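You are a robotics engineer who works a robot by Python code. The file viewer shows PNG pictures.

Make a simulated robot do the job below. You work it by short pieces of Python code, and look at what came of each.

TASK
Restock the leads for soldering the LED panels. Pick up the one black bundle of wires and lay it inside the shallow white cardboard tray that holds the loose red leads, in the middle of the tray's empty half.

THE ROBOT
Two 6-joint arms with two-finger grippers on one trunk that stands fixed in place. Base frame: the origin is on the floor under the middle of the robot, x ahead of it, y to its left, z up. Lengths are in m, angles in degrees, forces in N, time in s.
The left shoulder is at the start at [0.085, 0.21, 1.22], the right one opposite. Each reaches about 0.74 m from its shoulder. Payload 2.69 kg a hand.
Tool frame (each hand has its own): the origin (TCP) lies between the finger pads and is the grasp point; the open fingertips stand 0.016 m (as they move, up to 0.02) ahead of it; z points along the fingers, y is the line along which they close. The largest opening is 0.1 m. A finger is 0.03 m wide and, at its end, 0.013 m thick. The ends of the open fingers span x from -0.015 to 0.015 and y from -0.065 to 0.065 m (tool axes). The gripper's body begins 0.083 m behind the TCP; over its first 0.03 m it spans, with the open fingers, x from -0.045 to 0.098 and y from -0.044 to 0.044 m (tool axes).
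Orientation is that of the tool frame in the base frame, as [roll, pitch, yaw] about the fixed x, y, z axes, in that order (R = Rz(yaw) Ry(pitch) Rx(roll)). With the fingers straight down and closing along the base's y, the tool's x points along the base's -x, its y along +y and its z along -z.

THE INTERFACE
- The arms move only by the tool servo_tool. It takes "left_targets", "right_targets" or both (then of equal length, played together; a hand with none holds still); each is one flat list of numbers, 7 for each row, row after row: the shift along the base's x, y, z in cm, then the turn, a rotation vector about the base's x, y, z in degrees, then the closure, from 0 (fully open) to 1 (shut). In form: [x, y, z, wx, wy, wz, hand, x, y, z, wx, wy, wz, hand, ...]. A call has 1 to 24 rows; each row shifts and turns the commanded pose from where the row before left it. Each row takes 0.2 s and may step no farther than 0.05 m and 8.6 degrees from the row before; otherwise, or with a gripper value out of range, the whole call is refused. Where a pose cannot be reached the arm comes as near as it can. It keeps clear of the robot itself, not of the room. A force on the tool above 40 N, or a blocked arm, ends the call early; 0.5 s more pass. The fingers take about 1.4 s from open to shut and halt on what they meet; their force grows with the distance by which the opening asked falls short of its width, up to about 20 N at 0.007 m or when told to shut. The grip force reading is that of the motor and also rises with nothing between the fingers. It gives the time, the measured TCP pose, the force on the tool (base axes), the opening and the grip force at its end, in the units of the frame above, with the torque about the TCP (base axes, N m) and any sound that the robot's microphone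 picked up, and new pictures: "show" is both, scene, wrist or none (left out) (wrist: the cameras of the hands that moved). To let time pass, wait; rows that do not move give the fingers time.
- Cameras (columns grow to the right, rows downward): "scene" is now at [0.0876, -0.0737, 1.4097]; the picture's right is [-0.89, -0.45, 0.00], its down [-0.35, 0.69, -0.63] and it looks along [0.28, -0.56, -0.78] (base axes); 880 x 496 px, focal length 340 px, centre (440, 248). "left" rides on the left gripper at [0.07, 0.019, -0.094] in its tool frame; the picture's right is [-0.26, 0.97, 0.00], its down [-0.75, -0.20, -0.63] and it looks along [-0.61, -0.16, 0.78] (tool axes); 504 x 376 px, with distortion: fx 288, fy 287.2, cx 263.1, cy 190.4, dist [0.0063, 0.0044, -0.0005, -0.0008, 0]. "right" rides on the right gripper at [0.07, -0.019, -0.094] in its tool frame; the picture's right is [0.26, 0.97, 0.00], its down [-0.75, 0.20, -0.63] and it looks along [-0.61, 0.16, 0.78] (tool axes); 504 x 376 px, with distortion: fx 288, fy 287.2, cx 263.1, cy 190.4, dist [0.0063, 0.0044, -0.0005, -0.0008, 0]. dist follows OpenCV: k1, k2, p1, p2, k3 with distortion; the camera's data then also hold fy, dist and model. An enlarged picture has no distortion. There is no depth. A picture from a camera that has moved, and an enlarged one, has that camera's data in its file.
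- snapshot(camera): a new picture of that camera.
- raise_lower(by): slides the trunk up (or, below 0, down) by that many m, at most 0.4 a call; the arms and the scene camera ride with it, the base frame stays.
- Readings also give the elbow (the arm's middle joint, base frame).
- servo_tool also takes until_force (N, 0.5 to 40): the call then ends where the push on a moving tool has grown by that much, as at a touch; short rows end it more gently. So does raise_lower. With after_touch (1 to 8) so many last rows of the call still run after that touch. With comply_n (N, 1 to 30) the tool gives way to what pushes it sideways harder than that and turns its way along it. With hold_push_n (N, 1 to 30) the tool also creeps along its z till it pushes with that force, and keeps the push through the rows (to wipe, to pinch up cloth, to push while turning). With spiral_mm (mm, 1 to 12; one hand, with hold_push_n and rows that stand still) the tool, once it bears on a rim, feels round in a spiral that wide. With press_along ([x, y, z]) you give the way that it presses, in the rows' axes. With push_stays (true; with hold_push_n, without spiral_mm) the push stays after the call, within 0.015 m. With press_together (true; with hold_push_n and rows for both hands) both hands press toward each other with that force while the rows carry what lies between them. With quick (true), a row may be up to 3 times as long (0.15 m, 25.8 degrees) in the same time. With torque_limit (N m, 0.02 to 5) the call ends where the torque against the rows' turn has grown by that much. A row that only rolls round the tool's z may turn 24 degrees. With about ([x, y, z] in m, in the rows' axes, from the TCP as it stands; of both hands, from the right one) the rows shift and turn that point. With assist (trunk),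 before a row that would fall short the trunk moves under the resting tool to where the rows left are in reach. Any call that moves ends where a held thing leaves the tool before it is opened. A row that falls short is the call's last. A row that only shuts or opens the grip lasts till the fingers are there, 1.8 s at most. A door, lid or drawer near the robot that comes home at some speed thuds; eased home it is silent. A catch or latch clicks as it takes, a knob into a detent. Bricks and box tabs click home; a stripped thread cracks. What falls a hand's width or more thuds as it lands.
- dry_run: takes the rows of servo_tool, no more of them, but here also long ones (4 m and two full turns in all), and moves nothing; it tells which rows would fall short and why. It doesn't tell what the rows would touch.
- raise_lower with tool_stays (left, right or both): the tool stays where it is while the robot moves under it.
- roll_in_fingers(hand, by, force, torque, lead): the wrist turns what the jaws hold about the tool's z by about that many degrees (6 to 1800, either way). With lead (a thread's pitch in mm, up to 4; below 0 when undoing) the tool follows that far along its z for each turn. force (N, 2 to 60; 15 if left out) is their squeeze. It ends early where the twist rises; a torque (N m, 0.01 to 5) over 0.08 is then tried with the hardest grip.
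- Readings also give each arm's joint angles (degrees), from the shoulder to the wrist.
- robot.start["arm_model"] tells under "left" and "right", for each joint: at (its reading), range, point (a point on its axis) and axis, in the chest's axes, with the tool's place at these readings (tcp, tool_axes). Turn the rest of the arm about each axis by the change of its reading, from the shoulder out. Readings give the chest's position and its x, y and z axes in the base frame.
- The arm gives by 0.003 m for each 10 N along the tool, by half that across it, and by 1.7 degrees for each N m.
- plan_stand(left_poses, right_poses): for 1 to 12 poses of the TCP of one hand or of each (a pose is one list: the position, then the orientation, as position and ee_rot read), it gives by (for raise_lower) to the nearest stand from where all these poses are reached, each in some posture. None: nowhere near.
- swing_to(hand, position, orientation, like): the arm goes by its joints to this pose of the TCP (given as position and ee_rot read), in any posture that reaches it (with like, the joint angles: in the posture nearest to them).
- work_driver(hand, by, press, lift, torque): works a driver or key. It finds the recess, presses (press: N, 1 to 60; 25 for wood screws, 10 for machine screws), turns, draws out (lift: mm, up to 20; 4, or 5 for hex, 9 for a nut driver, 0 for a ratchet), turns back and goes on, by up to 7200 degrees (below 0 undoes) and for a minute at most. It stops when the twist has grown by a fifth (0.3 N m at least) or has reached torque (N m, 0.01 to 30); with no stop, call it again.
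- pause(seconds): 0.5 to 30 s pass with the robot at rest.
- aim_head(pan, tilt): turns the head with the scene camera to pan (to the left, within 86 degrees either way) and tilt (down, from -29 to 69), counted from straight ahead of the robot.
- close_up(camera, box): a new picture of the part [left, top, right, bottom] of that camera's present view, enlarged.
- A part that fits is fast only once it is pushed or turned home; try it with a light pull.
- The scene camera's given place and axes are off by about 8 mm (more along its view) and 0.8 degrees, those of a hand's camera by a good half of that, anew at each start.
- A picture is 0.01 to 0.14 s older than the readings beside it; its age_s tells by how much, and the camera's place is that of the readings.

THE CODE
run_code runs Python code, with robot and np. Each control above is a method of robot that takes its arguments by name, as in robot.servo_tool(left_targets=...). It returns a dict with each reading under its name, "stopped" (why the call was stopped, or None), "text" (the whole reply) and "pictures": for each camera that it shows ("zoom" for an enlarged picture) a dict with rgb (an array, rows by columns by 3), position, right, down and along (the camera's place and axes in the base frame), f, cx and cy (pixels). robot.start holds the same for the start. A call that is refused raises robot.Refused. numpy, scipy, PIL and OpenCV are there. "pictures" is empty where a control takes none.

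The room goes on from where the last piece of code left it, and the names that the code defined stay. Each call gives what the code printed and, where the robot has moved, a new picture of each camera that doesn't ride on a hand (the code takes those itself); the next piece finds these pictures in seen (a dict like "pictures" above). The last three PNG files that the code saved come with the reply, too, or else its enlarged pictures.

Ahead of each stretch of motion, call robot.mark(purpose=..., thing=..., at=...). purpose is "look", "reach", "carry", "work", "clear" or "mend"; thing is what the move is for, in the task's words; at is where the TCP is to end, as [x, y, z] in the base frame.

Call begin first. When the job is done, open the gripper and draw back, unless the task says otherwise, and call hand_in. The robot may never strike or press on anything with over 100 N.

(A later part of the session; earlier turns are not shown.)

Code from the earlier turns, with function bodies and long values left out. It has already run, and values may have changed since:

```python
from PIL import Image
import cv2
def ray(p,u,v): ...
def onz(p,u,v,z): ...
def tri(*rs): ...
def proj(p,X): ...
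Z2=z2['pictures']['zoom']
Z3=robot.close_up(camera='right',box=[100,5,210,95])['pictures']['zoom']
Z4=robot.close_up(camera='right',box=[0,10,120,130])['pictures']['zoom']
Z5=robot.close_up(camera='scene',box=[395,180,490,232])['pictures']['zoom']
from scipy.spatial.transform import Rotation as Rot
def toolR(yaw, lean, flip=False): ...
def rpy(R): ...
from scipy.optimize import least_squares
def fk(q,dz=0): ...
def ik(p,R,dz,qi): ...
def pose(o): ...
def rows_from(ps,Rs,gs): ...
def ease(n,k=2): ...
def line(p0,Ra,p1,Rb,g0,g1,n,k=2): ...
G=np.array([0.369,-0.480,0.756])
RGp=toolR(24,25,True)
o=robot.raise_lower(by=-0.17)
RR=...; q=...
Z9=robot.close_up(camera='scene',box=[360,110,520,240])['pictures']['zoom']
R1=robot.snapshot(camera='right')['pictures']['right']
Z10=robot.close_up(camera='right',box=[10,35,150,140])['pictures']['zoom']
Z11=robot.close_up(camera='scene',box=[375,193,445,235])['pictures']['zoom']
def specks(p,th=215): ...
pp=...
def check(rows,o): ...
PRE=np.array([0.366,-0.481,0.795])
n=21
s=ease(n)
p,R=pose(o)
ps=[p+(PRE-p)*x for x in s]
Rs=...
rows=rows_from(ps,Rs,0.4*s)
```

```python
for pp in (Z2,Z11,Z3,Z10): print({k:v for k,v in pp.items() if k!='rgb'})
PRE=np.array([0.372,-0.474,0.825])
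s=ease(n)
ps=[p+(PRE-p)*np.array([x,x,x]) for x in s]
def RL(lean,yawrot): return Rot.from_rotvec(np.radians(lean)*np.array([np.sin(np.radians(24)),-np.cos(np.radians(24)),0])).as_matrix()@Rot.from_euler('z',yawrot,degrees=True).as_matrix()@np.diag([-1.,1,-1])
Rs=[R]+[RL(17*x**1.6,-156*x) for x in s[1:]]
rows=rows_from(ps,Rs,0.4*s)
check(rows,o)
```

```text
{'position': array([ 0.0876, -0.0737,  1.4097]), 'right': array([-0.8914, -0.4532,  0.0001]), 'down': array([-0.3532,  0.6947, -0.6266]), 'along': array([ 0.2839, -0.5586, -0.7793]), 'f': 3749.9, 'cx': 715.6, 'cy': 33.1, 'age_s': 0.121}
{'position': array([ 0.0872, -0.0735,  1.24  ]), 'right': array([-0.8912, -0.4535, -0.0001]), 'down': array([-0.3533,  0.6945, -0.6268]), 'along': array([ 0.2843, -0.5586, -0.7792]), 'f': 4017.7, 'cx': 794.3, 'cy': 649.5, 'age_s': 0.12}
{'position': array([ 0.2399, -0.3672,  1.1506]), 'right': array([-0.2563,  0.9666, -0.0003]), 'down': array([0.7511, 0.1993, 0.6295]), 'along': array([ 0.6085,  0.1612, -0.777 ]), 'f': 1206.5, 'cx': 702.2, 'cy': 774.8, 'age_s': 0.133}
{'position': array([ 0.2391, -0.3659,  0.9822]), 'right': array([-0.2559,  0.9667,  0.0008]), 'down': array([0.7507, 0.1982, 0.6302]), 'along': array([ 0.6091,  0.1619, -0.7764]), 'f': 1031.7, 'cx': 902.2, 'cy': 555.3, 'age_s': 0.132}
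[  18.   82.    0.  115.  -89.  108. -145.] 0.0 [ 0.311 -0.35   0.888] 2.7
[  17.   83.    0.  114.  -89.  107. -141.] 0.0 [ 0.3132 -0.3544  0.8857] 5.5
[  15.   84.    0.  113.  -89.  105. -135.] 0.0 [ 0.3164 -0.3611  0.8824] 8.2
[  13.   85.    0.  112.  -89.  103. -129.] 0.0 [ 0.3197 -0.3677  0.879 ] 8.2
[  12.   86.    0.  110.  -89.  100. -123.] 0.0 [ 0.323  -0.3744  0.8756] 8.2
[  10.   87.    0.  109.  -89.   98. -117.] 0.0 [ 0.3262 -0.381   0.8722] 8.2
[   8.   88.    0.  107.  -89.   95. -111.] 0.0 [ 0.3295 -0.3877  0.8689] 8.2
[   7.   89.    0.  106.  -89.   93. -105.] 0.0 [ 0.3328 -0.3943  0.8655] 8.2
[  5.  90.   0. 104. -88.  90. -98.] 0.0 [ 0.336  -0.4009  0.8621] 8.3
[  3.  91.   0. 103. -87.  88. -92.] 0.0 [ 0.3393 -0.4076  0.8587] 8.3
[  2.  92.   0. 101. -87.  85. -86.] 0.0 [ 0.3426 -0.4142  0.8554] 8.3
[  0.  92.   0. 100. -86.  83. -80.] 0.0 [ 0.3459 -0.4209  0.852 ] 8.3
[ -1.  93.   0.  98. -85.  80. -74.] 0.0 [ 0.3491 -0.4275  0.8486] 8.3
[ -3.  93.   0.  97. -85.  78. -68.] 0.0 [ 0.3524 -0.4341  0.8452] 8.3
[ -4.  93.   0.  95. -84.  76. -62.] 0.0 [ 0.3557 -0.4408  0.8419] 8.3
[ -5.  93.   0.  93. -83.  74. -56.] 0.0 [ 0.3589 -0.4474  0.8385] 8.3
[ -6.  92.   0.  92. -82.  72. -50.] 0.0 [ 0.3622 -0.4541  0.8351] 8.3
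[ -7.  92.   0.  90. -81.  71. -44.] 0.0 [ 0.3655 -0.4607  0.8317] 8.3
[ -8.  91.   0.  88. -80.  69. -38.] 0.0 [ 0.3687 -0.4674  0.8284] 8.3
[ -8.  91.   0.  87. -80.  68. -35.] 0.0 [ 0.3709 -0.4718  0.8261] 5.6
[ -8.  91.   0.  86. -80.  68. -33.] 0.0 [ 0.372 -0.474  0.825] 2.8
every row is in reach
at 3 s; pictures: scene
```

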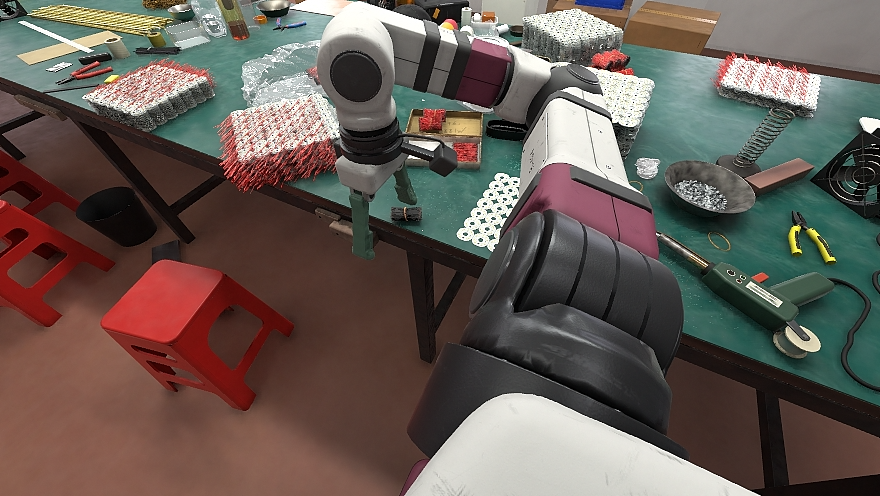

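```python
PRE=np.array([0.365,-0.476,0.825])
ps=[p+(PRE-p)*x for x in s]
rows=rows_from(ps,Rs,0.4*s)
d=robot.dry_run(right_targets=rows)['text'];print(d)
assert 'every row' in d
robot.mark(purpose='reach',thing='black bundle of wires',at=[0.365,-0.476,0.765])
o=robot.servo_tool(right_targets=rows,show='wrist');print(o['text'])
R2=robot.snapshot(camera='right')['pictures']['right'];Image.fromarray(R2['rgb']).resize((1008,752),Image.LANCZOS).save('r2.png')
print({k:v for k,v in R2.items() if k!='rgb'})
```

```text
every row is in reach
t: 7.3
left_position: [0.5616, 0.2125, 0.7649]
left_ee_rot: [179.9, 0.0, 179.8]
left_wrist_force: [-0.5, -0.4, 0.8]
left_torque: [0.04, 0.01, 0.0]
left_grip_width: 0.1003
left_grip_force: 0.1
left_joint angles: [53.4, 6.8, 0.0, 64.2, 11.9, -115.0, 13.5]
left_elbow: [0.3299, 0.2028, 0.8938]
right_position: [0.3645, -0.475, 0.8243]
right_ee_rot: [179.9, -16.9, 24.0]
right_wrist_force: [-0.8, -0.5, -0.3]
right_torque: [0.03, 0.01, 0.01]
right_grip_width: 0.0607
right_grip_force: 0.1
right_joint angles: [-15.2, 95.4, 0.0, 87.9, -73.9, 61.4, -34.3]
right_elbow: [0.0779, -0.5005, 1.0631]
right joints allow a turn about the tool's z of: [200.0, -130.0]
trunk travel left (down, up): [-0.6, 0.34]
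chest position: [-0.0013, -0.0007, 1.0433]
chest axes: [[1.0, 0.0, -0.0001], [0.0, 1.0, 0.0002], [0.0001, -0.0002, 1.0]]
head pan, tilt: [-63.0, 51.2]
{'position': array([ 0.3932, -0.4415,  0.935 ]), 'right': array([ 0.6177, -0.7827,  0.0764]), 'down': array([-0.7425, -0.5485,  0.3846]), 'along': array([-0.2591, -0.2943, -0.9199]), 'f': 288.0, 'cx': 263.1, 'cy': 190.4, 'fy': 287.2, 'dist': array([ 0.0063,  0.0044, -0.0005, -0.0008,  0.    ]), 'model': 'radial', 'age_s': 0.133}
at 7 s; pictures: scene, r2.png
```

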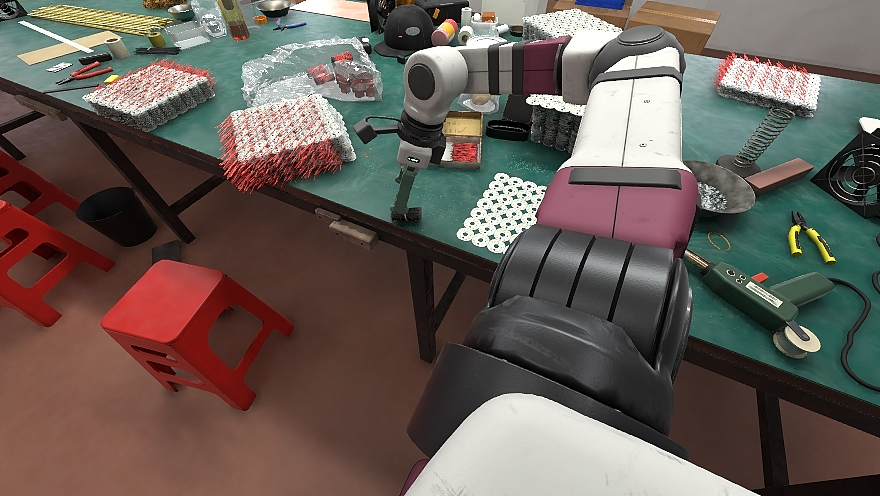

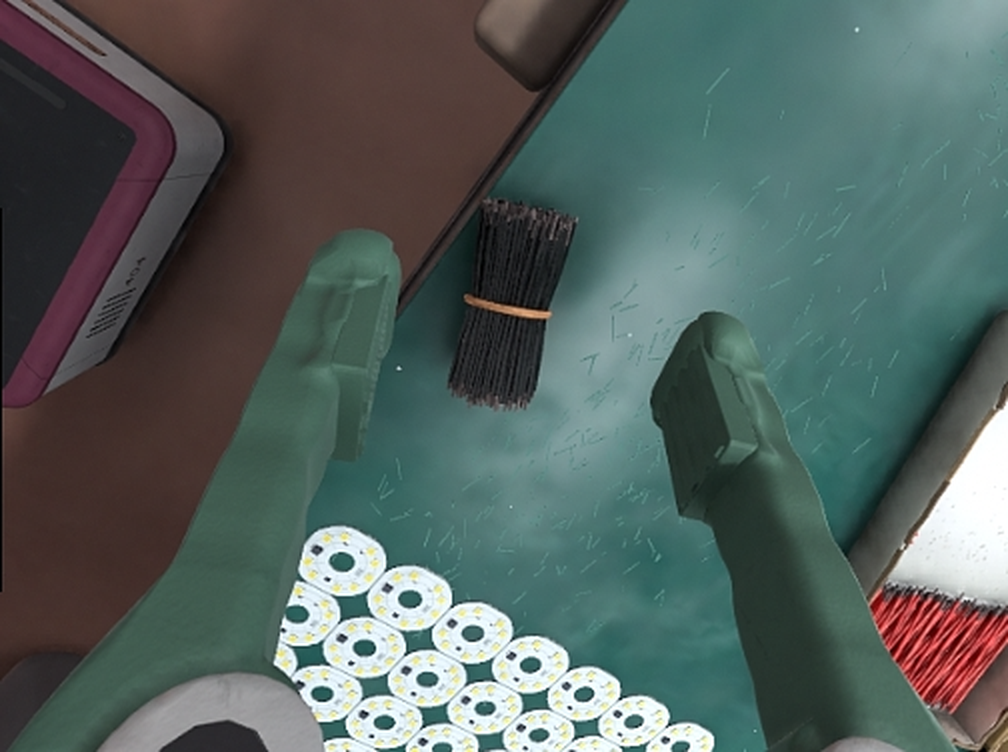

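```python
Z12=robot.close_up(camera='right',box=[175,90,335,210])['pictures']['zoom']
Image.fromarray(Z12['rgb']).resize((1008,752),Image.LANCZOS).save('z12.png')
print(specks(Z12,195))
Z13=robot.close_up(camera='right',box=[380,140,504,376])['pictures']['zoom']
Image.fromarray(Z13['rgb']).resize((1008,752),Image.LANCZOS).save('z13.png')
Z14=robot.close_up(camera='scene',box=[360,150,500,235])['pictures']['zoom']
Image.fromarray(Z14['rgb']).save('z14.png')
print('dot1',tri(ray(Z3,309,43.2),ray(Z10,363.7,57.6),ray(R2,199.2,184)))
print('dot2',tri(ray(Z3,115,193),ray(Z10,126,244.5),ray(R2,314.4,167.3)))
print('band',tri(ray(Z3,244.5,193),ray(Z10,286,255),ray(R2,253.5,153.3)))
```

```text
[(array([438.2, 242.4]), np.int32(16)), (array([ 77.3, 294.4]), np.int32(13))]
dot1 (array([ 0.3205, -0.4613,  0.7517]), [np.float64(0.000908940870321708), np.float64(0.001782780877681798), np.float64(0.001483285304770566)])
dot2 (array([ 0.3764, -0.5164,  0.752 ]), [np.float64(0.0005005739863129777), np.float64(0.0014179065574010878), np.float64(0.0012173117089593238)])
band (array([ 0.3619, -0.4745,  0.7653]), [np.float64(0.0005038428987786775), np.float64(0.0016233156278878476), np.float64(0.001560666808270536)])
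at 7 s; pictures: z12.png, z13.png, z14.png
```

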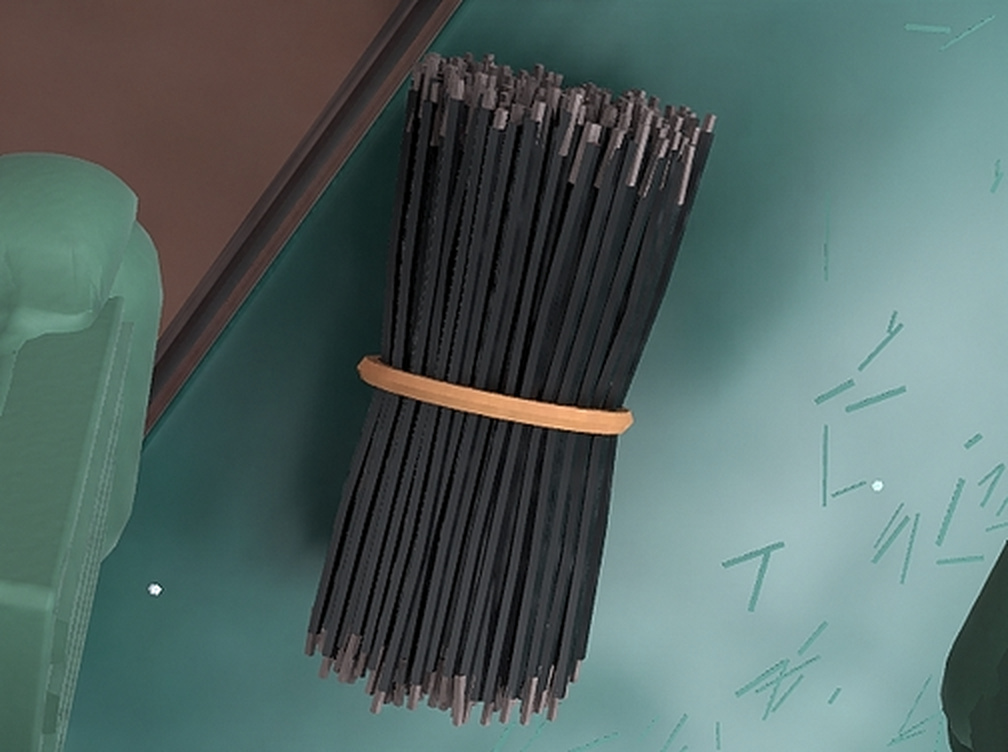

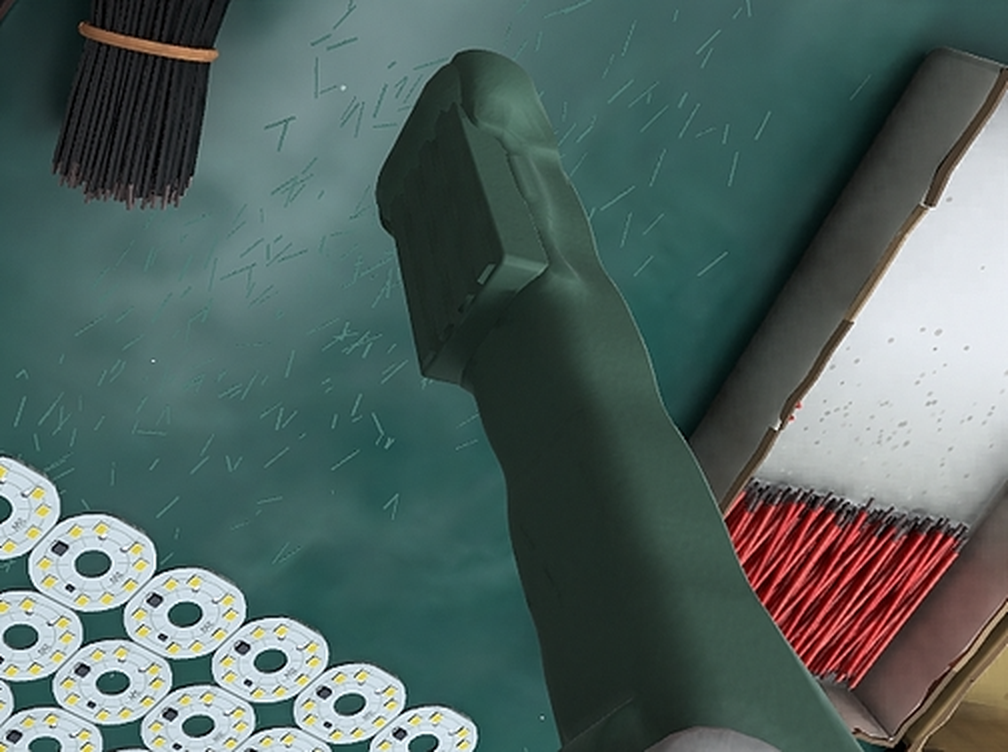

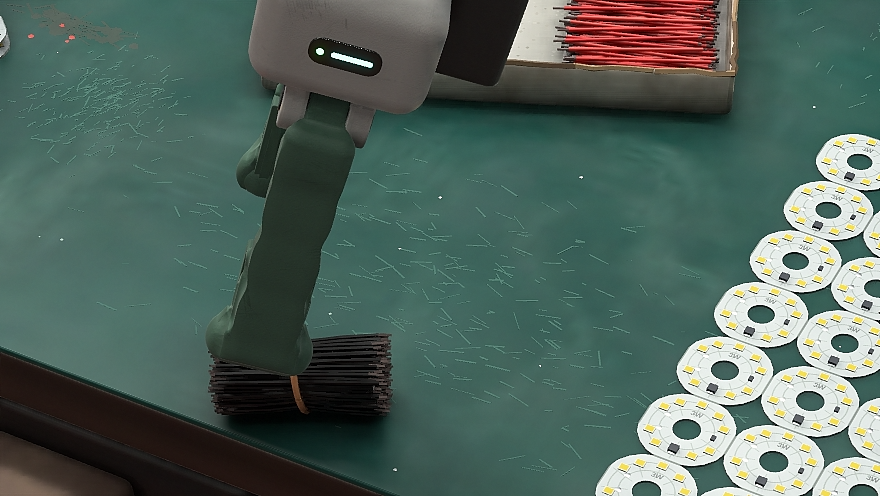

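```python
h=lambda u,v:((u+.5)/2-.5,(v+.5)/2-.5)
S,W='s','w'
obs={
'dot1':[(S,Z2,556.9,393.2),(S,Z11,585.9,441),(W,Z3,309,43.2),(W,Z10,363.7,57.6),(W,Z12,77.3,294.4),(S,Z14,395,469.5)],
'dot2':[(S,Z2,451.2,114.4),(W,Z3,115,193),(W,Z10,126,244.5),(W,Z12,438.2,242.4)],
'dot3':[(S,Z2,784.7,208.3),(W,Z13,*h(153,361)),(S,Z14,541,365)],
'dot4':[(S,Z14,581,177),(W,Z13,*h(542,717)),(S,Z9,494,268)],
'dot5':[(S,Z14,440,197),(W,Z4,181.6,61.3)],
'dot6':[(S,Z14,400,249),(W,Z4,267.5,84)],
'dot7':[(S,Z14,62,239),(W,R2,*h(857,29))],
'rim1':[(S,Z5,201,317),(W,Z4,82,213),(W,Z13,*h(930,205))],
'rim2':[(S,Z5,410,333),(W,Z13,*h(779,424))],
'rimnl':[(S,Z5,95,311),(W,Z4,129,285)],
'rimnr':[(S,Z5,738,352),(S,Z9,594,201),(S,Z14,735,73)],
'rimfr':[(S,Z5,748,122),(S,Z9,599,106)],
'band':[(S,Z2,408,237),(S,Z11,396,247),(W,Z3,244.5,193),(W,Z10,286,255),(W,Z12,*h(496,394))],
}
def corr(p,x):
    B=np.c_[p['right'],p['down'],p['along']];B2=B@Rot.from_rotvec(x[:3]).as_matrix()
    q=dict(p);q['position']=p['position']+B@x[3:6];q['right'],q['down'],q['along']=B2.T;return q
def BA(obs):
    names=list(obs)
    X0=[onz(obs[k][0][1],*obs[k][0][2:],0.755) for k in names]
    def f(x):
        r=list(x[0:3]/np.radians(.6))+list(x[3:6]/[.006,.006,.01])+list(x[6:9]/np.radians(.35))+list(x[9:12]/[.003,.003,.005])
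        for i,k in enumerate(names):
            X=x[14+3*i:17+3*i]
            for c,p,u,v in obs[k]:
                o_,d=ray(corr(p,x[0:6] if c==S else x[6:12]),u,v)
                e=(X-o_)/np.linalg.norm(X-o_)
                r+=list(np.cross(e,d)/0.0015)
            if k.startswith('dot'): r.append((X[2]-x[12])/0.0003)
            if k.startswith('rim'): r.append((X[2]-x[13])/0.001)
        return np.array(r)
    s=least_squares(f,np.r_[np.zeros(12),.75,.775,np.ravel(X0)],x_scale=0.01)
    sd=np.sqrt(np.diag(np.linalg.inv(s.jac.T@s.jac)))
    print('cost',s.cost,len(s.fun),'scene',np.degrees(s.x[:3]),s.x[3:6],'wrist',np.degrees(s.x[6:9]),s.x[9:12],'table,rim',s.x[12:14],sd[12:14])
    for i,k in enumerate(names): print(k,s.x[14+3*i:17+3*i],sd[14+3*i:17+3*i])
    return s.x
x=BA(obs);cs,cw,zt,zr=x[:6],x[6:12],x[12],x[13]
C=corr(Z12,cw)
a=onz(C,*h(566,88),zt+.014);b=onz(C,*h(445,680),zt+.014);print(a,b,(a+b)/2,np.linalg.norm(a-b),np.degrees(np.arctan2(*(a-b)[1::-1])))
print('dia',np.linalg.norm(onz(C,*h(412,75),zt+.014)-onz(C,*h(716,120),zt+.014)),np.linalg.norm(onz(C,*h(358,368),zt+.014)-onz(C,*h(634,421),zt+.014)))
C=corr(Z11,cs);a=onz(C,213,247,zt+.014);b=onz(C,580,247,zt+.014);print(a,b,(a+b)/2,np.linalg.norm(a-b),np.degrees(np.arctan2(*(a-b)[1::-1])))
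C=corr(Z5,cs);print('red edge',onz(C,515,165,zt+.006),onz(C,500,330,zt+.006))
```

```text
cost 1677.7343388166698 141 scene [-1.1894  1.9617  4.7655] [-0.0216 -0.0223 -0.0143] wrist [3.3021 1.24   1.2387] [-0.0149  0.0078  0.0223] table,rim [0.763  0.7563] [0.0037 0.0042]
dot1 [ 0.3201 -0.4554  0.7616] [0.0006 0.0004 0.0037]
dot2 [ 0.3669 -0.5023  0.7627] [0.0008 0.0008 0.0038]
dot3 [ 0.3017 -0.5085  0.7617] [0.0008 0.0009 0.0038]
dot4 [ 0.2887 -0.6283  0.7658] [0.0012 0.0018 0.0038]
dot5 [ 0.3578 -0.5763  0.763 ] [0.0012 0.0013 0.0038]
dot6 [ 0.3586 -0.5471  0.763 ] [0.0011 0.0012 0.0038]
dot7 [ 0.4599 -0.4972  0.7633] [0.0013 0.0009 0.0038]
rim1 [ 0.4228 -0.6234  0.7563] [0.0015 0.0024 0.0042]
rim2 [ 0.3668 -0.6413  0.7539] [0.0013 0.0028 0.0042]
rimnl [ 0.4538 -0.6134  0.757 ] [0.0019 0.0024 0.0043]
rimnr [ 0.2738 -0.6891  0.7571] [0.0017 0.0035 0.0043]
rimfr [ 0.3007 -0.7794  0.7568] [0.0022 0.0043 0.0043]
band [ 0.3551 -0.4667  0.7749] [0.0007 0.0006 0.0038]
[ 0.3768 -0.4568  0.777 ] [ 0.3337 -0.4775  0.777 ] [ 0.3552 -0.4671  0.777 ] 0.04783927065990211 25.566877900790832
dia 0.023069287458891932 0.022145908296414663
[ 0.3846 -0.4587  0.777 ] [ 0.3271 -0.4804  0.777 ] [ 0.3558 -0.4696  0.777 ] 0.061399721456567344 20.68257117224107
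red edge [ 0.3569 -0.7168  0.769 ] [ 0.3368 -0.652   0.769 ]
at 7 s; pictures: none, as the robot has not moved
```

```python
for k,v in obs.items():
    print(k,[ (c,onz(pp,u,w,0.752 if k[0]=='d' else (0.775 if k[0]=='r' else .765))[:2]) for c,pp,u,w in v])
print(onz(Z14,814,107,.752))
```

```text
dot1 [('s', array([ 0.313 , -0.4441])), ('s', array([ 0.3152, -0.4468])), ('w', array([ 0.3213, -0.4617])), ('w', array([ 0.3201, -0.4592])), ('w', array([ 0.3198, -0.4625])), ('s', array([ 0.3154, -0.4464]))]
dot2 [('s', array([ 0.3689, -0.4981])), ('w', array([ 0.3768, -0.5167])), ('w', array([ 0.3761, -0.5147])), ('w', array([ 0.3758, -0.5177]))]
dot3 [('s', array([ 0.2917, -0.5085])), ('w', array([ 0.2977, -0.527 ])), ('s', array([ 0.2938, -0.5114]))]
dot4 [('s', array([ 0.3241, -0.6069])), ('w', array([ 0.264, -0.702])), ('s', array([ 0.324 , -0.6073]))]
dot5 [('s', array([ 0.3659, -0.5729])), ('w', array([ 0.3712, -0.5895]))]
dot6 [('s', array([ 0.3654, -0.5411])), ('w', array([ 0.3711, -0.558 ]))]
dot7 [('s', array([ 0.4778, -0.49  ])), ('w', array([ 0.4831, -0.5085]))]
rim1 [('s', array([ 0.4253, -0.6042])), ('w', array([ 0.4331, -0.6252])), ('w', array([ 0.4333, -0.6246]))]
rim2 [('s', array([ 0.3701, -0.6252])), ('w', array([ 0.3789, -0.6441]))]
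rimnl [('s', array([ 0.4531, -0.5927])), ('w', array([ 0.461 , -0.6129]))]
rimnr [('s', array([ 0.2852, -0.6601])), ('s', array([ 0.2869, -0.6615])), ('s', array([ 0.287 , -0.6621]))]
rimfr [('s', array([ 0.3201, -0.7486])), ('s', array([ 0.3209, -0.7508]))]
band [('s', array([ 0.3554, -0.4571])), ('s', array([ 0.3578, -0.4602])), ('w', array([ 0.3625, -0.4748])), ('w', array([ 0.362 , -0.4729])), ('w', array([ 0.3614, -0.476 ]))]
[ 0.2613 -0.6855  0.752 ]
at 7 s; pictures: none, as the robot has not moved
```

```python
obs['dot4']=[(S,Z14,814,107),(W,Z13,*h(542,717))]
x=BA(obs);cs,cw,zt,zr=x[:6],x[6:12],x[12],x[13]
C=corr(Z12,cw)
a=onz(C,*h(566,88),zt+.014);b=onz(C,*h(445,680),zt+.014);print(a,b,(a+b)/2,np.linalg.norm(a-b),np.degrees(np.arctan2(*(a-b)[1::-1])))
print('dia',np.linalg.norm(onz(C,*h(412,75),zt+.014)-onz(C,*h(716,120),zt+.014)),np.linalg.norm(onz(C,*h(358,368),zt+.014)-onz(C,*h(634,421),zt+.014)))
C=corr(Z11,cs);a=onz(C,213,247,zt+.014);b=onz(C,580,247,zt+.014);print(a,b,(a+b)/2,np.linalg.norm(a-b),np.degrees(np.arctan2(*(a-b)[1::-1])))
C=corr(Z5,cs);print('red edge',onz(C,515,165,zt+.006),onz(C,500,330,zt+.006))
# finger outline in tool axes, from the scene camera
p,R=pose(o);C=corr(Z14,cs)
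for uv in ((206,340),(215,357),(295,376),(312,358)):
    o_,d=ray(C,*uv);ot=R.T@(o_-p);dt=R.T@d
    print(uv,[ot+dt*(yy-ot[1])/dt[1] for yy in (-0.037,-0.043)])
```

```text
cost 10.675542124866139 138 scene [0.8856 0.1731 0.6222] [ 0.0005 -0.0016  0.0111] wrist [0.0973 0.2576 0.3524] [-0.0028  0.0005 -0.0012] table,rim [0.7533 0.7737] [0.0037 0.0041]
dot1 [ 0.3192 -0.4607  0.7533] [0.0006 0.0005 0.0037]
dot2 [ 0.3747 -0.516   0.7532] [0.0009 0.0008 0.0037]
dot3 [ 0.2969 -0.5248  0.7533] [0.0009 0.0009 0.0037]
dot4 [ 0.2625 -0.6998  0.7534] [0.0016 0.0022 0.0038]
dot5 [ 0.3691 -0.5889  0.7533] [0.0013 0.0014 0.0038]
dot6 [ 0.3691 -0.5574  0.7533] [0.0012 0.0012 0.0038]
dot7 [ 0.4824 -0.5075  0.7533] [0.0013 0.001  0.0038]
rim1 [ 0.4324 -0.6266  0.7737] [0.0016 0.0022 0.0041]
rim2 [ 0.3769 -0.6466  0.7735] [0.0014 0.0026 0.0041]
rimnl [ 0.4597 -0.6139  0.7737] [0.0019 0.0023 0.0042]
rimnr [ 0.2902 -0.6801  0.7737] [0.0018 0.0032 0.0042]
rimfr [ 0.3244 -0.7714  0.7737] [0.0023 0.004  0.0042]
band [ 0.3606 -0.4741  0.7667] [0.0007 0.0006 0.0038]
[ 0.3871 -0.4618  0.7673] [ 0.3336 -0.488   0.7673] [ 0.3603 -0.4749  0.7673] 0.05949514753373401 26.138364398729315
dia 0.027981593865946754 0.02714205138948143
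[ 0.3877 -0.4608  0.7673] [ 0.3336 -0.4873  0.7673] [ 0.3607 -0.4741  0.7673] 0.06029092963100234 26.10930950797522
red edge [ 0.3859 -0.7373  0.7593] [ 0.3597 -0.6715  0.7593]
(206, 340) [array([ 0.015 , -0.037 ,  0.0147]), array([ 0.0153, -0.043 ,  0.0087])]
(215, 357) [array([ 0.0111, -0.037 ,  0.0209]), array([ 0.0114, -0.043 ,  0.0148])]
(295, 376) [array([-0.0139, -0.037 ,  0.0209]), array([-0.0132, -0.043 ,  0.0148])]
(312, 358) [array([-0.0172, -0.037 ,  0.0116]), array([-0.0165, -0.043 ,  0.0057])]
at 7 s; pictures: none, as the robot has not moved
```

```python
B=np.array([0.3607,-0.4745,0.766]);T=np.array([0.431,-0.6776,0.768])
for lean in (17,19,21,23,25):
    Rp=toolR(-68,lean,True)
    for dzp in (0,0.03,0.05):
        Tp=T-0.0115*Rp[:,2]+[0,0,dzp]
        q,e=ik(Tp,Rp,-0.17,[39,64,0,26,-139,59,18])
        rw=line(p,R,Tp,Rp,.4,.4,14)
        print(lean,dzp,q.round(),round(e,1),robot.dry_run(right_targets=rw)['text'])
```

```text
17 0 [  52.   67.    0.    3. -144.   67.   12.] 0.3 every row is in reach
17 0.03 [  48.   69.    0.   15. -141.   75.   17.] 0.0 every row is in reach
17 0.05 [  48.   71.    0.   18. -142.   79.   17.] 0.0 every row is in reach
19 0 [  42.   67.    0.   20. -139.   72.   20.] 0.0 every row is in reach
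19 0.03 [  42.   70.    0.   24. -138.   77.   21.] 0.0 every row is in reach
19 0.05 [  43.   71.    0.   26. -139.   80.   21.] 0.0 every row is in reach
21 0 [  37.   68.    0.   27. -137.   72.   24.] 0.0 every row is in reach
21 0.03 [  38.   70.    0.   30. -137.   77.   25.] 0.0 every row is in reach
21 0.05 [  39.   72.    0.   32. -137.   80.   25.] 0.0 every row is in reach
23 0 [  33.   68.    0.   32. -137.   72.   27.] 0.0 every row is in reach
23 0.03 [  34.   71.    0.   35. -136.   77.   28.] 0.0 every row is in reach
23 0.05 [  36.   72.    0.   37. -136.   79.   28.] 0.0 every row is in reach
25 0 [  31.   68.    0.   37. -136.   72.   30.] 0.0 every row is in reach
25 0.03 [  31.   71.    0.   40. -135.   76.   31.] 0.0 every row is in reach
25 0.05 [  33.   73.    0.   41. -135.   79.   31.] 0.0 every row is in reach
at 7 s; pictures: scene
```

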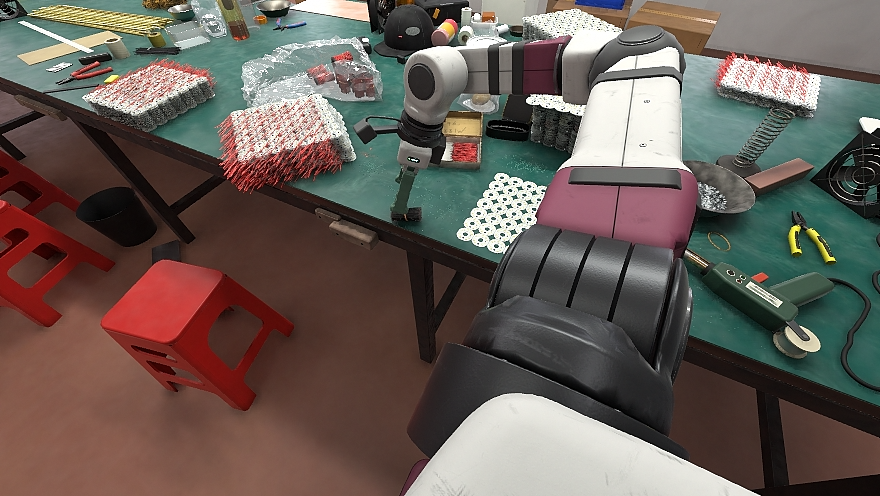

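```python
RGp=toolR(26,19,True)
G=B-0.0112*RGp[:,2];print(G)
rows=line(PRE,Rs[-1],G,RGp,0.4,0.5,6,1)
d=robot.dry_run(right_targets=rows)['text'];print(d);assert 'every row' in d
robot.mark(purpose='reach',thing='black bundle of wires',at=[float(v) for v in G])
o=robot.servo_tool(right_targets=rows,until_force=5,show='wrist');print(o['text'])
R3=robot.snapshot(camera='right')['pictures']['right'];Image.fromarray(R3['rgb']).resize((1008,752),Image.LANCZOS).save('r3.png')
Z15=robot.close_up(camera='scene',box=[365,180,455,235])['pictures']['zoom']
Image.fromarray(Z15['rgb']).save('z15.png')
```

```text
[ 0.3574 -0.4761  0.7766]
every row is in reach
t: 9.8
left_position: [0.5615, 0.2126, 0.7649]
left_ee_rot: [179.9, 0.0, 179.8]
left_wrist_force: [0.5, 0.8, 0.4]
left_torque: [-0.05, 0.04, 0.01]
left_grip_width: 0.1003
left_grip_force: 0.1
left_joint angles: [53.4, 6.8, 0.0, 64.2, 11.9, -115.0, 13.5]
left_elbow: [0.3299, 0.2028, 0.8938]
right_position: [0.3569, -0.4767, 0.7746]
right_ee_rot: [179.6, -18.7, 26.1]
right_wrist_force: [1.0, 0.4, 0.9]
right_torque: [0.0, 0.02, -0.04]
right_grip_width: 0.0502
right_grip_force: 0.1
right_joint angles: [-14.6, 85.2, 0.0, 86.6, -81.8, 60.5, -38.3]
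right_elbow: [0.064, -0.4986, 1.0149]
right joints allow a turn about the tool's z of: [210.0, -130.0]
trunk travel left (down, up): [-0.6, 0.34]
chest position: [-0.0014, -0.0006, 1.0433]
chest axes: [[1.0, 0.0, -0.0001], [0.0, 1.0, 0.0002], [0.0001, -0.0002, 1.0]]
head pan, tilt: [-63.0, 51.2]
at 10 s; pictures: scene, r3.png, z15.png
```

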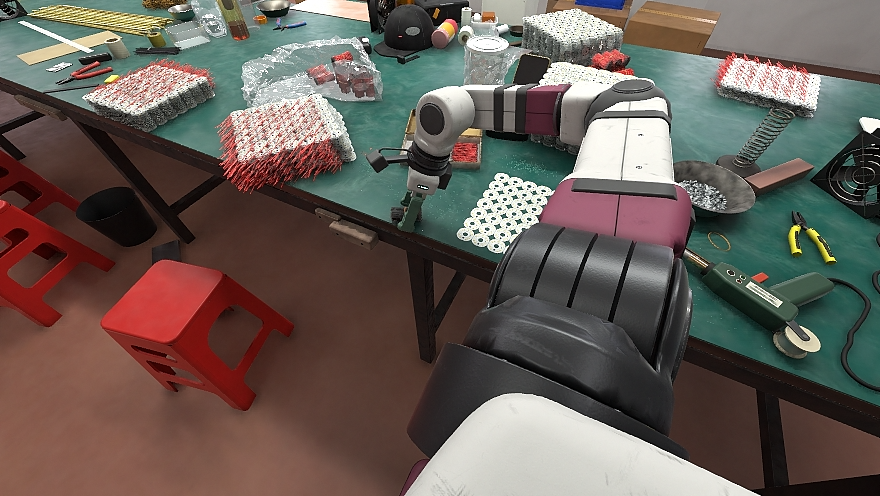

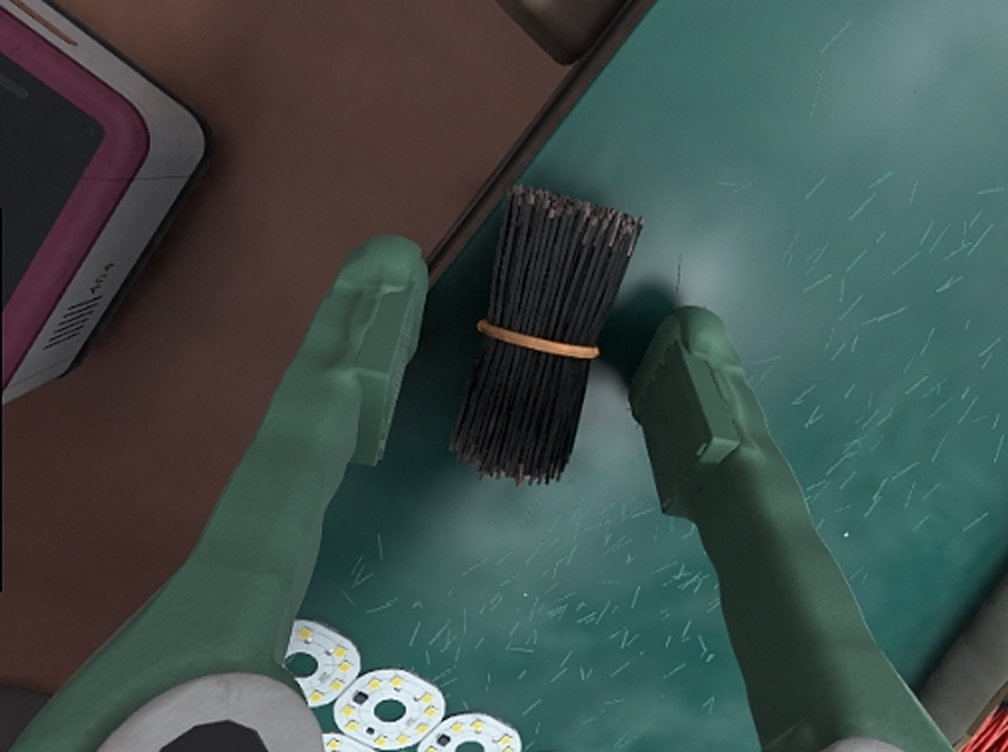

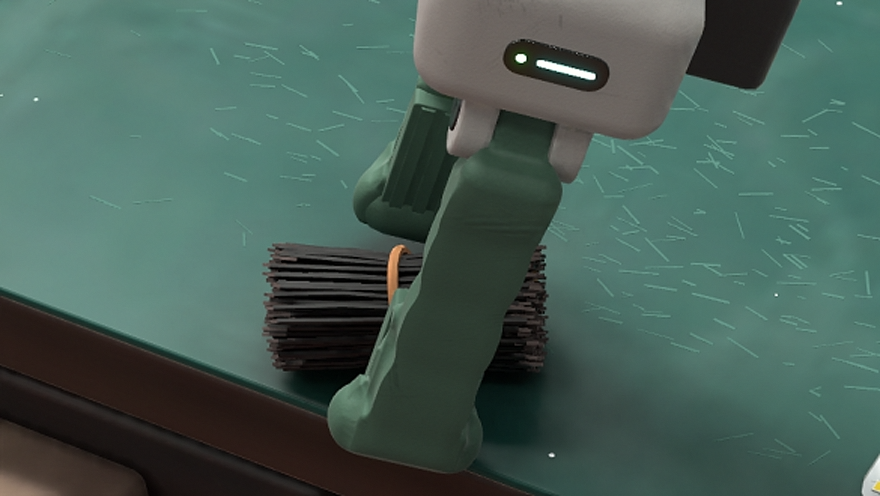

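```python
obs['band']+=[(W,R3,*h(538.5,339))]
obs['dot5']+=[(W,R3,*h(846,535))] if False else []
print(onz(corr(R3,cw),*h(846,535),zt), onz(corr(Z14,cs),581,177,zt), onz(corr(R3,cw),*h(525,595),zt))
obs['dot8']=[(S,Z14,581,177),(S,Z9,494,268),(W,R3,*h(846,535))]
obs['dot3']+=[(W,R3,*h(525,595))]
obs['bl']=[(W,R3,*h(477.5,325)),(W,Z12,*h(358,368))]
obs['br']=[(W,R3,*h(599.5,352)),(W,Z12,*h(634,421))]
x=BA(obs);cs,cw,zt,zr=x[:6],x[6:12],x[12],x[13]
p,R=pose(o);i=list(obs).index('band');print(R.T@(x[14+3*i:17+3*i]-p))
```

```text
[ 0.369  -0.5894  0.7533] [ 0.327  -0.6225  0.7533] [ 0.2963 -0.525   0.7533]
cost 1302.3779107027756 166 scene [ 1.1413 -0.4172 -1.9038] [ 0.0082 -0.0051  0.0096] wrist [-0.1321  0.7557  0.7384] [-0.0048  0.0058 -0.0127] table,rim [0.7607 0.7939] [0.0034 0.0036]
dot1 [ 0.3171 -0.4609  0.7614] [0.0006 0.0004 0.0034]
dot2 [ 0.3731 -0.5175  0.761 ] [0.0008 0.0006 0.0034]
dot3 [ 0.2924 -0.5268  0.7617] [0.0008 0.0008 0.0034]
dot4 [ 0.26   -0.7046  0.7617] [0.0015 0.0019 0.0034]
dot5 [ 0.3698 -0.5875  0.7608] [0.0012 0.0011 0.0034]
dot6 [ 0.3695 -0.5561  0.7607] [0.0011 0.001  0.0034]
dot7 [ 0.4839 -0.5095  0.7605] [0.0011 0.0008 0.0034]
rim1 [ 0.4282 -0.6187  0.7941] [0.0014 0.0018 0.0036]
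rim2 [ 0.3754 -0.6373  0.7947] [0.0013 0.0022 0.0036]
rimnl [ 0.453  -0.6044  0.7934] [0.0018 0.0018 0.0037]
rimnr [ 0.2956 -0.6693  0.7935] [0.0017 0.0028 0.0037]
rimfr [ 0.3327 -0.7589  0.7937] [0.0022 0.0035 0.0037]
band [ 0.3583 -0.4738  0.7774] [0.0006 0.0005 0.0034]
dot8 [ 0.361  -0.6066  0.758 ] [0.0011 0.0013 0.0034]
bl [ 0.3479 -0.4651  0.7556] [0.0019 0.0015 0.0096]
br [ 0.3644 -0.487   0.7771] [0.0009 0.0011 0.0047]
[ 0.0033 -0.002  -0.0019]
at 10 s; pictures: none, as the robot has not moved
```

```python
del obs['dot8'],obs['bl'],obs['br']
obs['dot5']+=[(W,R3,*h(846,535))]
x=BA(obs);cs,cw,zt,zr=x[:6],x[6:12],x[12],x[13]
i=list(obs).index('band');bt=R.T@(x[14+3*i:17+3*i]-p);print(bt)
assert abs(bt[0])<.005 and abs(bt[1])<.004 and bt[2]<.013
robot.mark(purpose='reach',thing='black bundle of wires',at=[float(v) for v in p])
o=robot.servo_tool(right_targets=[0,0,0,0,0,0,0.82],show='wrist');print(o['text'])
R4=robot.snapshot(camera='right')['pictures']['right'];Image.fromarray(R4['rgb']).resize((1008,752),Image.LANCZOS).save('r4.png')
```

```text
cost 11.771874267166229 147 scene [0.8687 0.2093 0.6691] [ 0.0002 -0.0017  0.0113] wrist [0.1147 0.177  0.402 ] [-0.0025  0.0006 -0.001 ] table,rim [0.7533 0.7734] [0.0035 0.0038]
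dot1 [ 0.3192 -0.4607  0.7533] [0.0006 0.0004 0.0035]
dot2 [ 0.3746 -0.516   0.7533] [0.0008 0.0006 0.0035]
dot3 [ 0.2966 -0.5248  0.7534] [0.0008 0.0008 0.0035]
dot4 [ 0.2623 -0.6994  0.7534] [0.0015 0.0018 0.0035]
dot5 [ 0.3689 -0.5891  0.7534] [0.0011 0.0011 0.0035]
dot6 [ 0.3689 -0.5575  0.7533] [0.0011 0.001  0.0035]
dot7 [ 0.4821 -0.5076  0.7533] [0.0011 0.0008 0.0035]
rim1 [ 0.4322 -0.6269  0.7734] [0.0015 0.0019 0.0037]
rim2 [ 0.3766 -0.6467  0.7732] [0.0014 0.0023 0.0038]
rimnl [ 0.4596 -0.6144  0.7734] [0.0019 0.0019 0.0039]
rimnr [ 0.29   -0.6804  0.7734] [0.0018 0.0029 0.0039]
rimfr [ 0.3241 -0.7716  0.7734] [0.0023 0.0037 0.0039]
band [ 0.3606 -0.4741  0.7666] [0.0007 0.0005 0.0036]
[ 0.0016 -0.0008  0.009 ]
t: 11.0
left_position: [0.5615, 0.2126, 0.7648]
left_ee_rot: [179.9, 0.0, 179.8]
left_wrist_force: [-0.1, -0.1, 0.2]
left_mean force: [-0.03, -0.06, -0.06]
left_torque: [-0.01, 0.02, 0.0]
left_grip_width: 0.1003
left_grip_force: 0.1
left_joint angles: [53.4, 6.8, 0.0, 64.2, 11.9, -115.0, 13.5]
left_elbow: [0.3299, 0.2028, 0.8938]
right_position: [0.3569, -0.475, 0.7752]
right_ee_rot: [179.6, -18.7, 26.0]
right_wrist_force: [0.1, 0.7, 1.1]
right_mean force: [0.02, -0.18, -0.06]
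right_torque: [0.03, -0.02, 0.02]
right_grip_width: 0.0278
right_grip_force: 17.5
right_joint angles: [-14.7, 85.4, 0.0, 86.7, -81.6, 60.4, -38.2]
right_elbow: [0.0628, -0.5008, 1.0159]
right joints allow a turn about the tool's z of: [210.0, -130.0]
trunk travel left (down, up): [-0.6, 0.34]
chest position: [-0.0014, -0.0005, 1.0433]
chest axes: [[1.0, 0.0, -0.0001], [0.0, 1.0, 0.0001], [0.0001, -0.0001, 1.0]]
head pan, tilt: [-63.0, 51.2]
at 11 s; pictures: scene, r4.png
```

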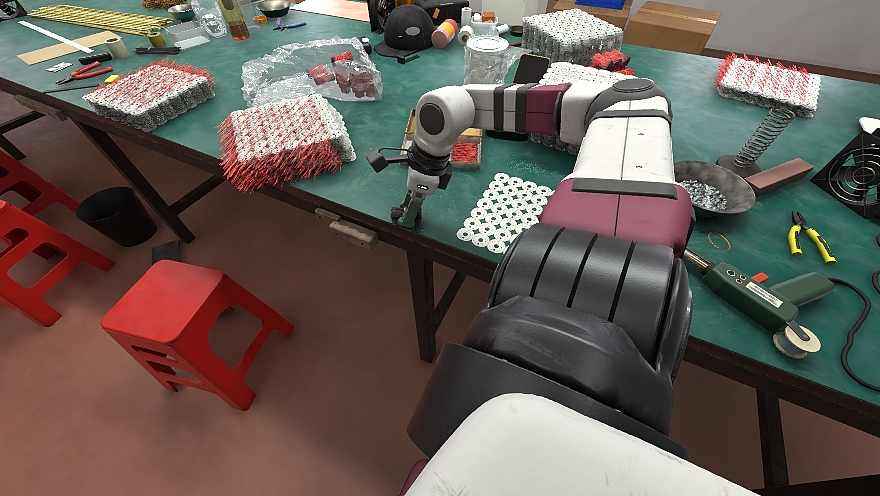

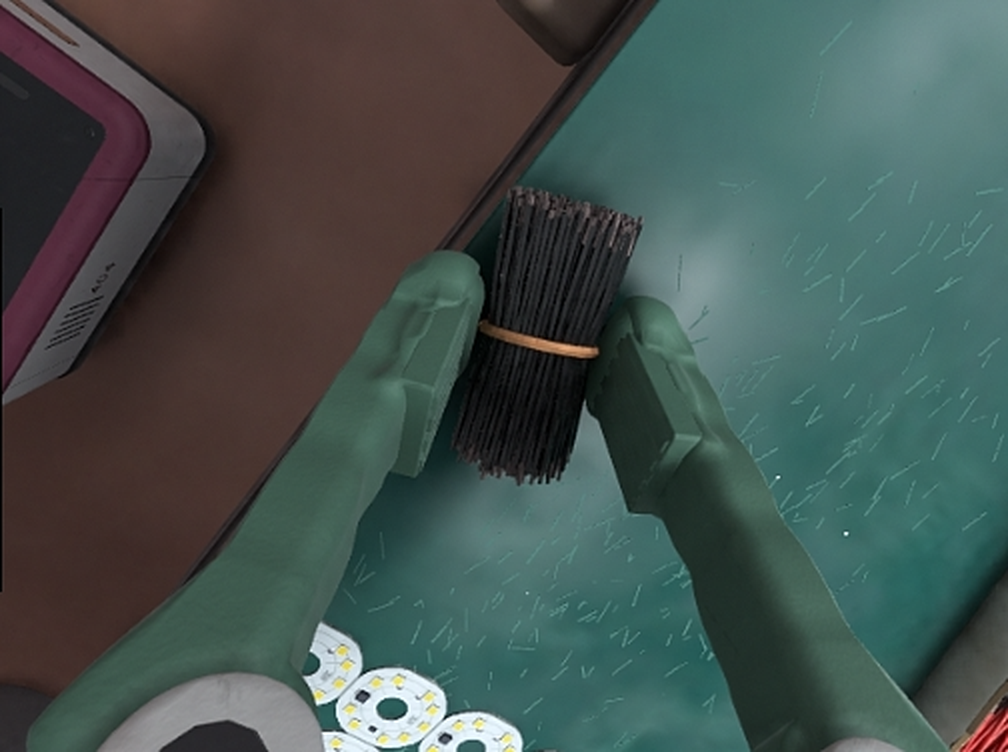

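```python
Rp=toolR(-68.5,19,True)
TP=np.array([0.431,-0.678,0.768])-Rp@np.array([0.0016,0,0.0095]);print(TP)
AB=TP+[0,0,0.035]
n=15;s=ease(n,3)
c0,c1,c2,c3=G,G+[0.0,0.0,0.07],AB+[-0.012,0.035,0.035],AB
bez=lambda t:(1-t)**3*c0+3*(1-t)**2*t*c1+3*(1-t)*t*t*c2+t**3*c3
ps=[bez(t) for t in s]
sr=np.r_[0,ease(n-1,2)]
Rs=[toolR(26-94.5*t,19,True) for t in sr]
rows=rows_from(ps,Rs,[0.82]*(n+1))
check(rows,o)
assert 'every row' in robot.dry_run(right_targets=rows)['text']
robot.mark(purpose='carry',thing='black bundle of wires',at=[float(v) for v in TP])
o=robot.servo_tool(right_targets=rows,show='wrist');print(o['text'])
R5=robot.snapshot(camera='right')['pictures']['right'];Image.fromarray(R5['rgb']).resize((1008,752),Image.LANCZOS).save('r5.png')
Z16=robot.close_up(camera='scene',box=[370,100,500,180])['pictures']['zoom']
Image.fromarray(Z16['rgb']).save('z16.png')
```

```text
[ 0.4293 -0.6737  0.7765]
[-14.  86.   0.  87. -81.  61. -38.] 0.0 [ 0.357  -0.4752  0.7795] 0.0
[-16.  88.   0.  88. -80.  59. -35.] 0.0 [ 0.3576 -0.4768  0.7875] 2.6
[-17.  92.   0.  88. -78.  57. -29.] 0.0 [ 0.3595 -0.4821  0.7982] 5.2
[-19.  95.   0.  88. -76.  55. -21.] 0.0 [ 0.3637 -0.4935  0.8101] 7.9
[-17.  96.   0.  85. -78.  56. -14.] 0.0 [ 0.3695 -0.5093  0.8194] 7.9
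[-12.  94.   0.  81. -82.  61.  -7.] 0.0 [ 0.3765 -0.5283  0.8262] 7.9
[ -5.  90.   0.  77. -88.  67.  -2.] 0.0 [ 0.3843 -0.5495  0.8306] 7.9
[  2.  87.   0.  71. -95.  72.   3.] 0.0 [ 0.3925 -0.572   0.8328] 7.9
[   9.   83.    0.   64. -102.   76.    6.] 0.0 [ 0.4008 -0.5947  0.8329] 7.9
[  16.   80.    0.   57. -109.   79.    9.] 0.0 [ 0.4087 -0.6166  0.8309] 7.9
[  23.   77.    0.   49. -117.   80.   11.] 0.0 [ 0.416  -0.6367  0.8271] 7.9
[  30.   74.    0.   40. -125.   80.   14.] 0.0 [ 0.4223 -0.6541  0.8215] 7.9
[  36.   72.    0.   33. -132.   80.   18.] 0.0 [ 0.426  -0.6646  0.8162] 7.9
[  40.   70.    0.   28. -137.   79.   21.] 0.0 [ 0.428  -0.6703  0.8122] 5.3
[  42.   70.    0.   25. -139.   78.   22.] 0.0 [ 0.4288 -0.6726  0.8101] 2.6
every row is in reach
t: 14.4
left_position: [0.5617, 0.2124, 0.7647]
left_ee_rot: [179.9, 0.0, 179.8]
left_wrist_force: [-0.1, -0.7, 0.3]
left_torque: [0.03, 0.0, 0.01]
left_grip_width: 0.1003
left_grip_force: 0.0
left_joint angles: [53.4, 6.8, 0.0, 64.2, 11.9, -115.0, 13.5]
left_elbow: [0.3299, 0.2028, 0.8938]
right_position: [0.4296, -0.673, 0.8092]
right_ee_rot: [-180.0, -19.2, -68.5]
right_wrist_force: [0.2, -0.4, -0.5]
right_torque: [0.02, -0.02, 0.0]
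right_grip_width: 0.0278
right_grip_force: 17.6
right_joint angles: [40.2, 70.2, 0.0, 26.8, -137.5, 77.8, 22.9]
right_elbow: [0.2184, -0.4619, 1.0058]
right joints allow a turn about the tool's z of: [150.0, -190.0]
trunk travel left (down, up): [-0.6, 0.34]
chest position: [-0.0012, -0.0007, 1.0433]
chest axes: [[1.0, 0.0001, -0.0003], [-0.0001, 1.0, 0.0003], [0.0003, -0.0003, 1.0]]
head pan, tilt: [-63.0, 51.2]
at 14 s; pictures: scene, r5.png, z16.png
```

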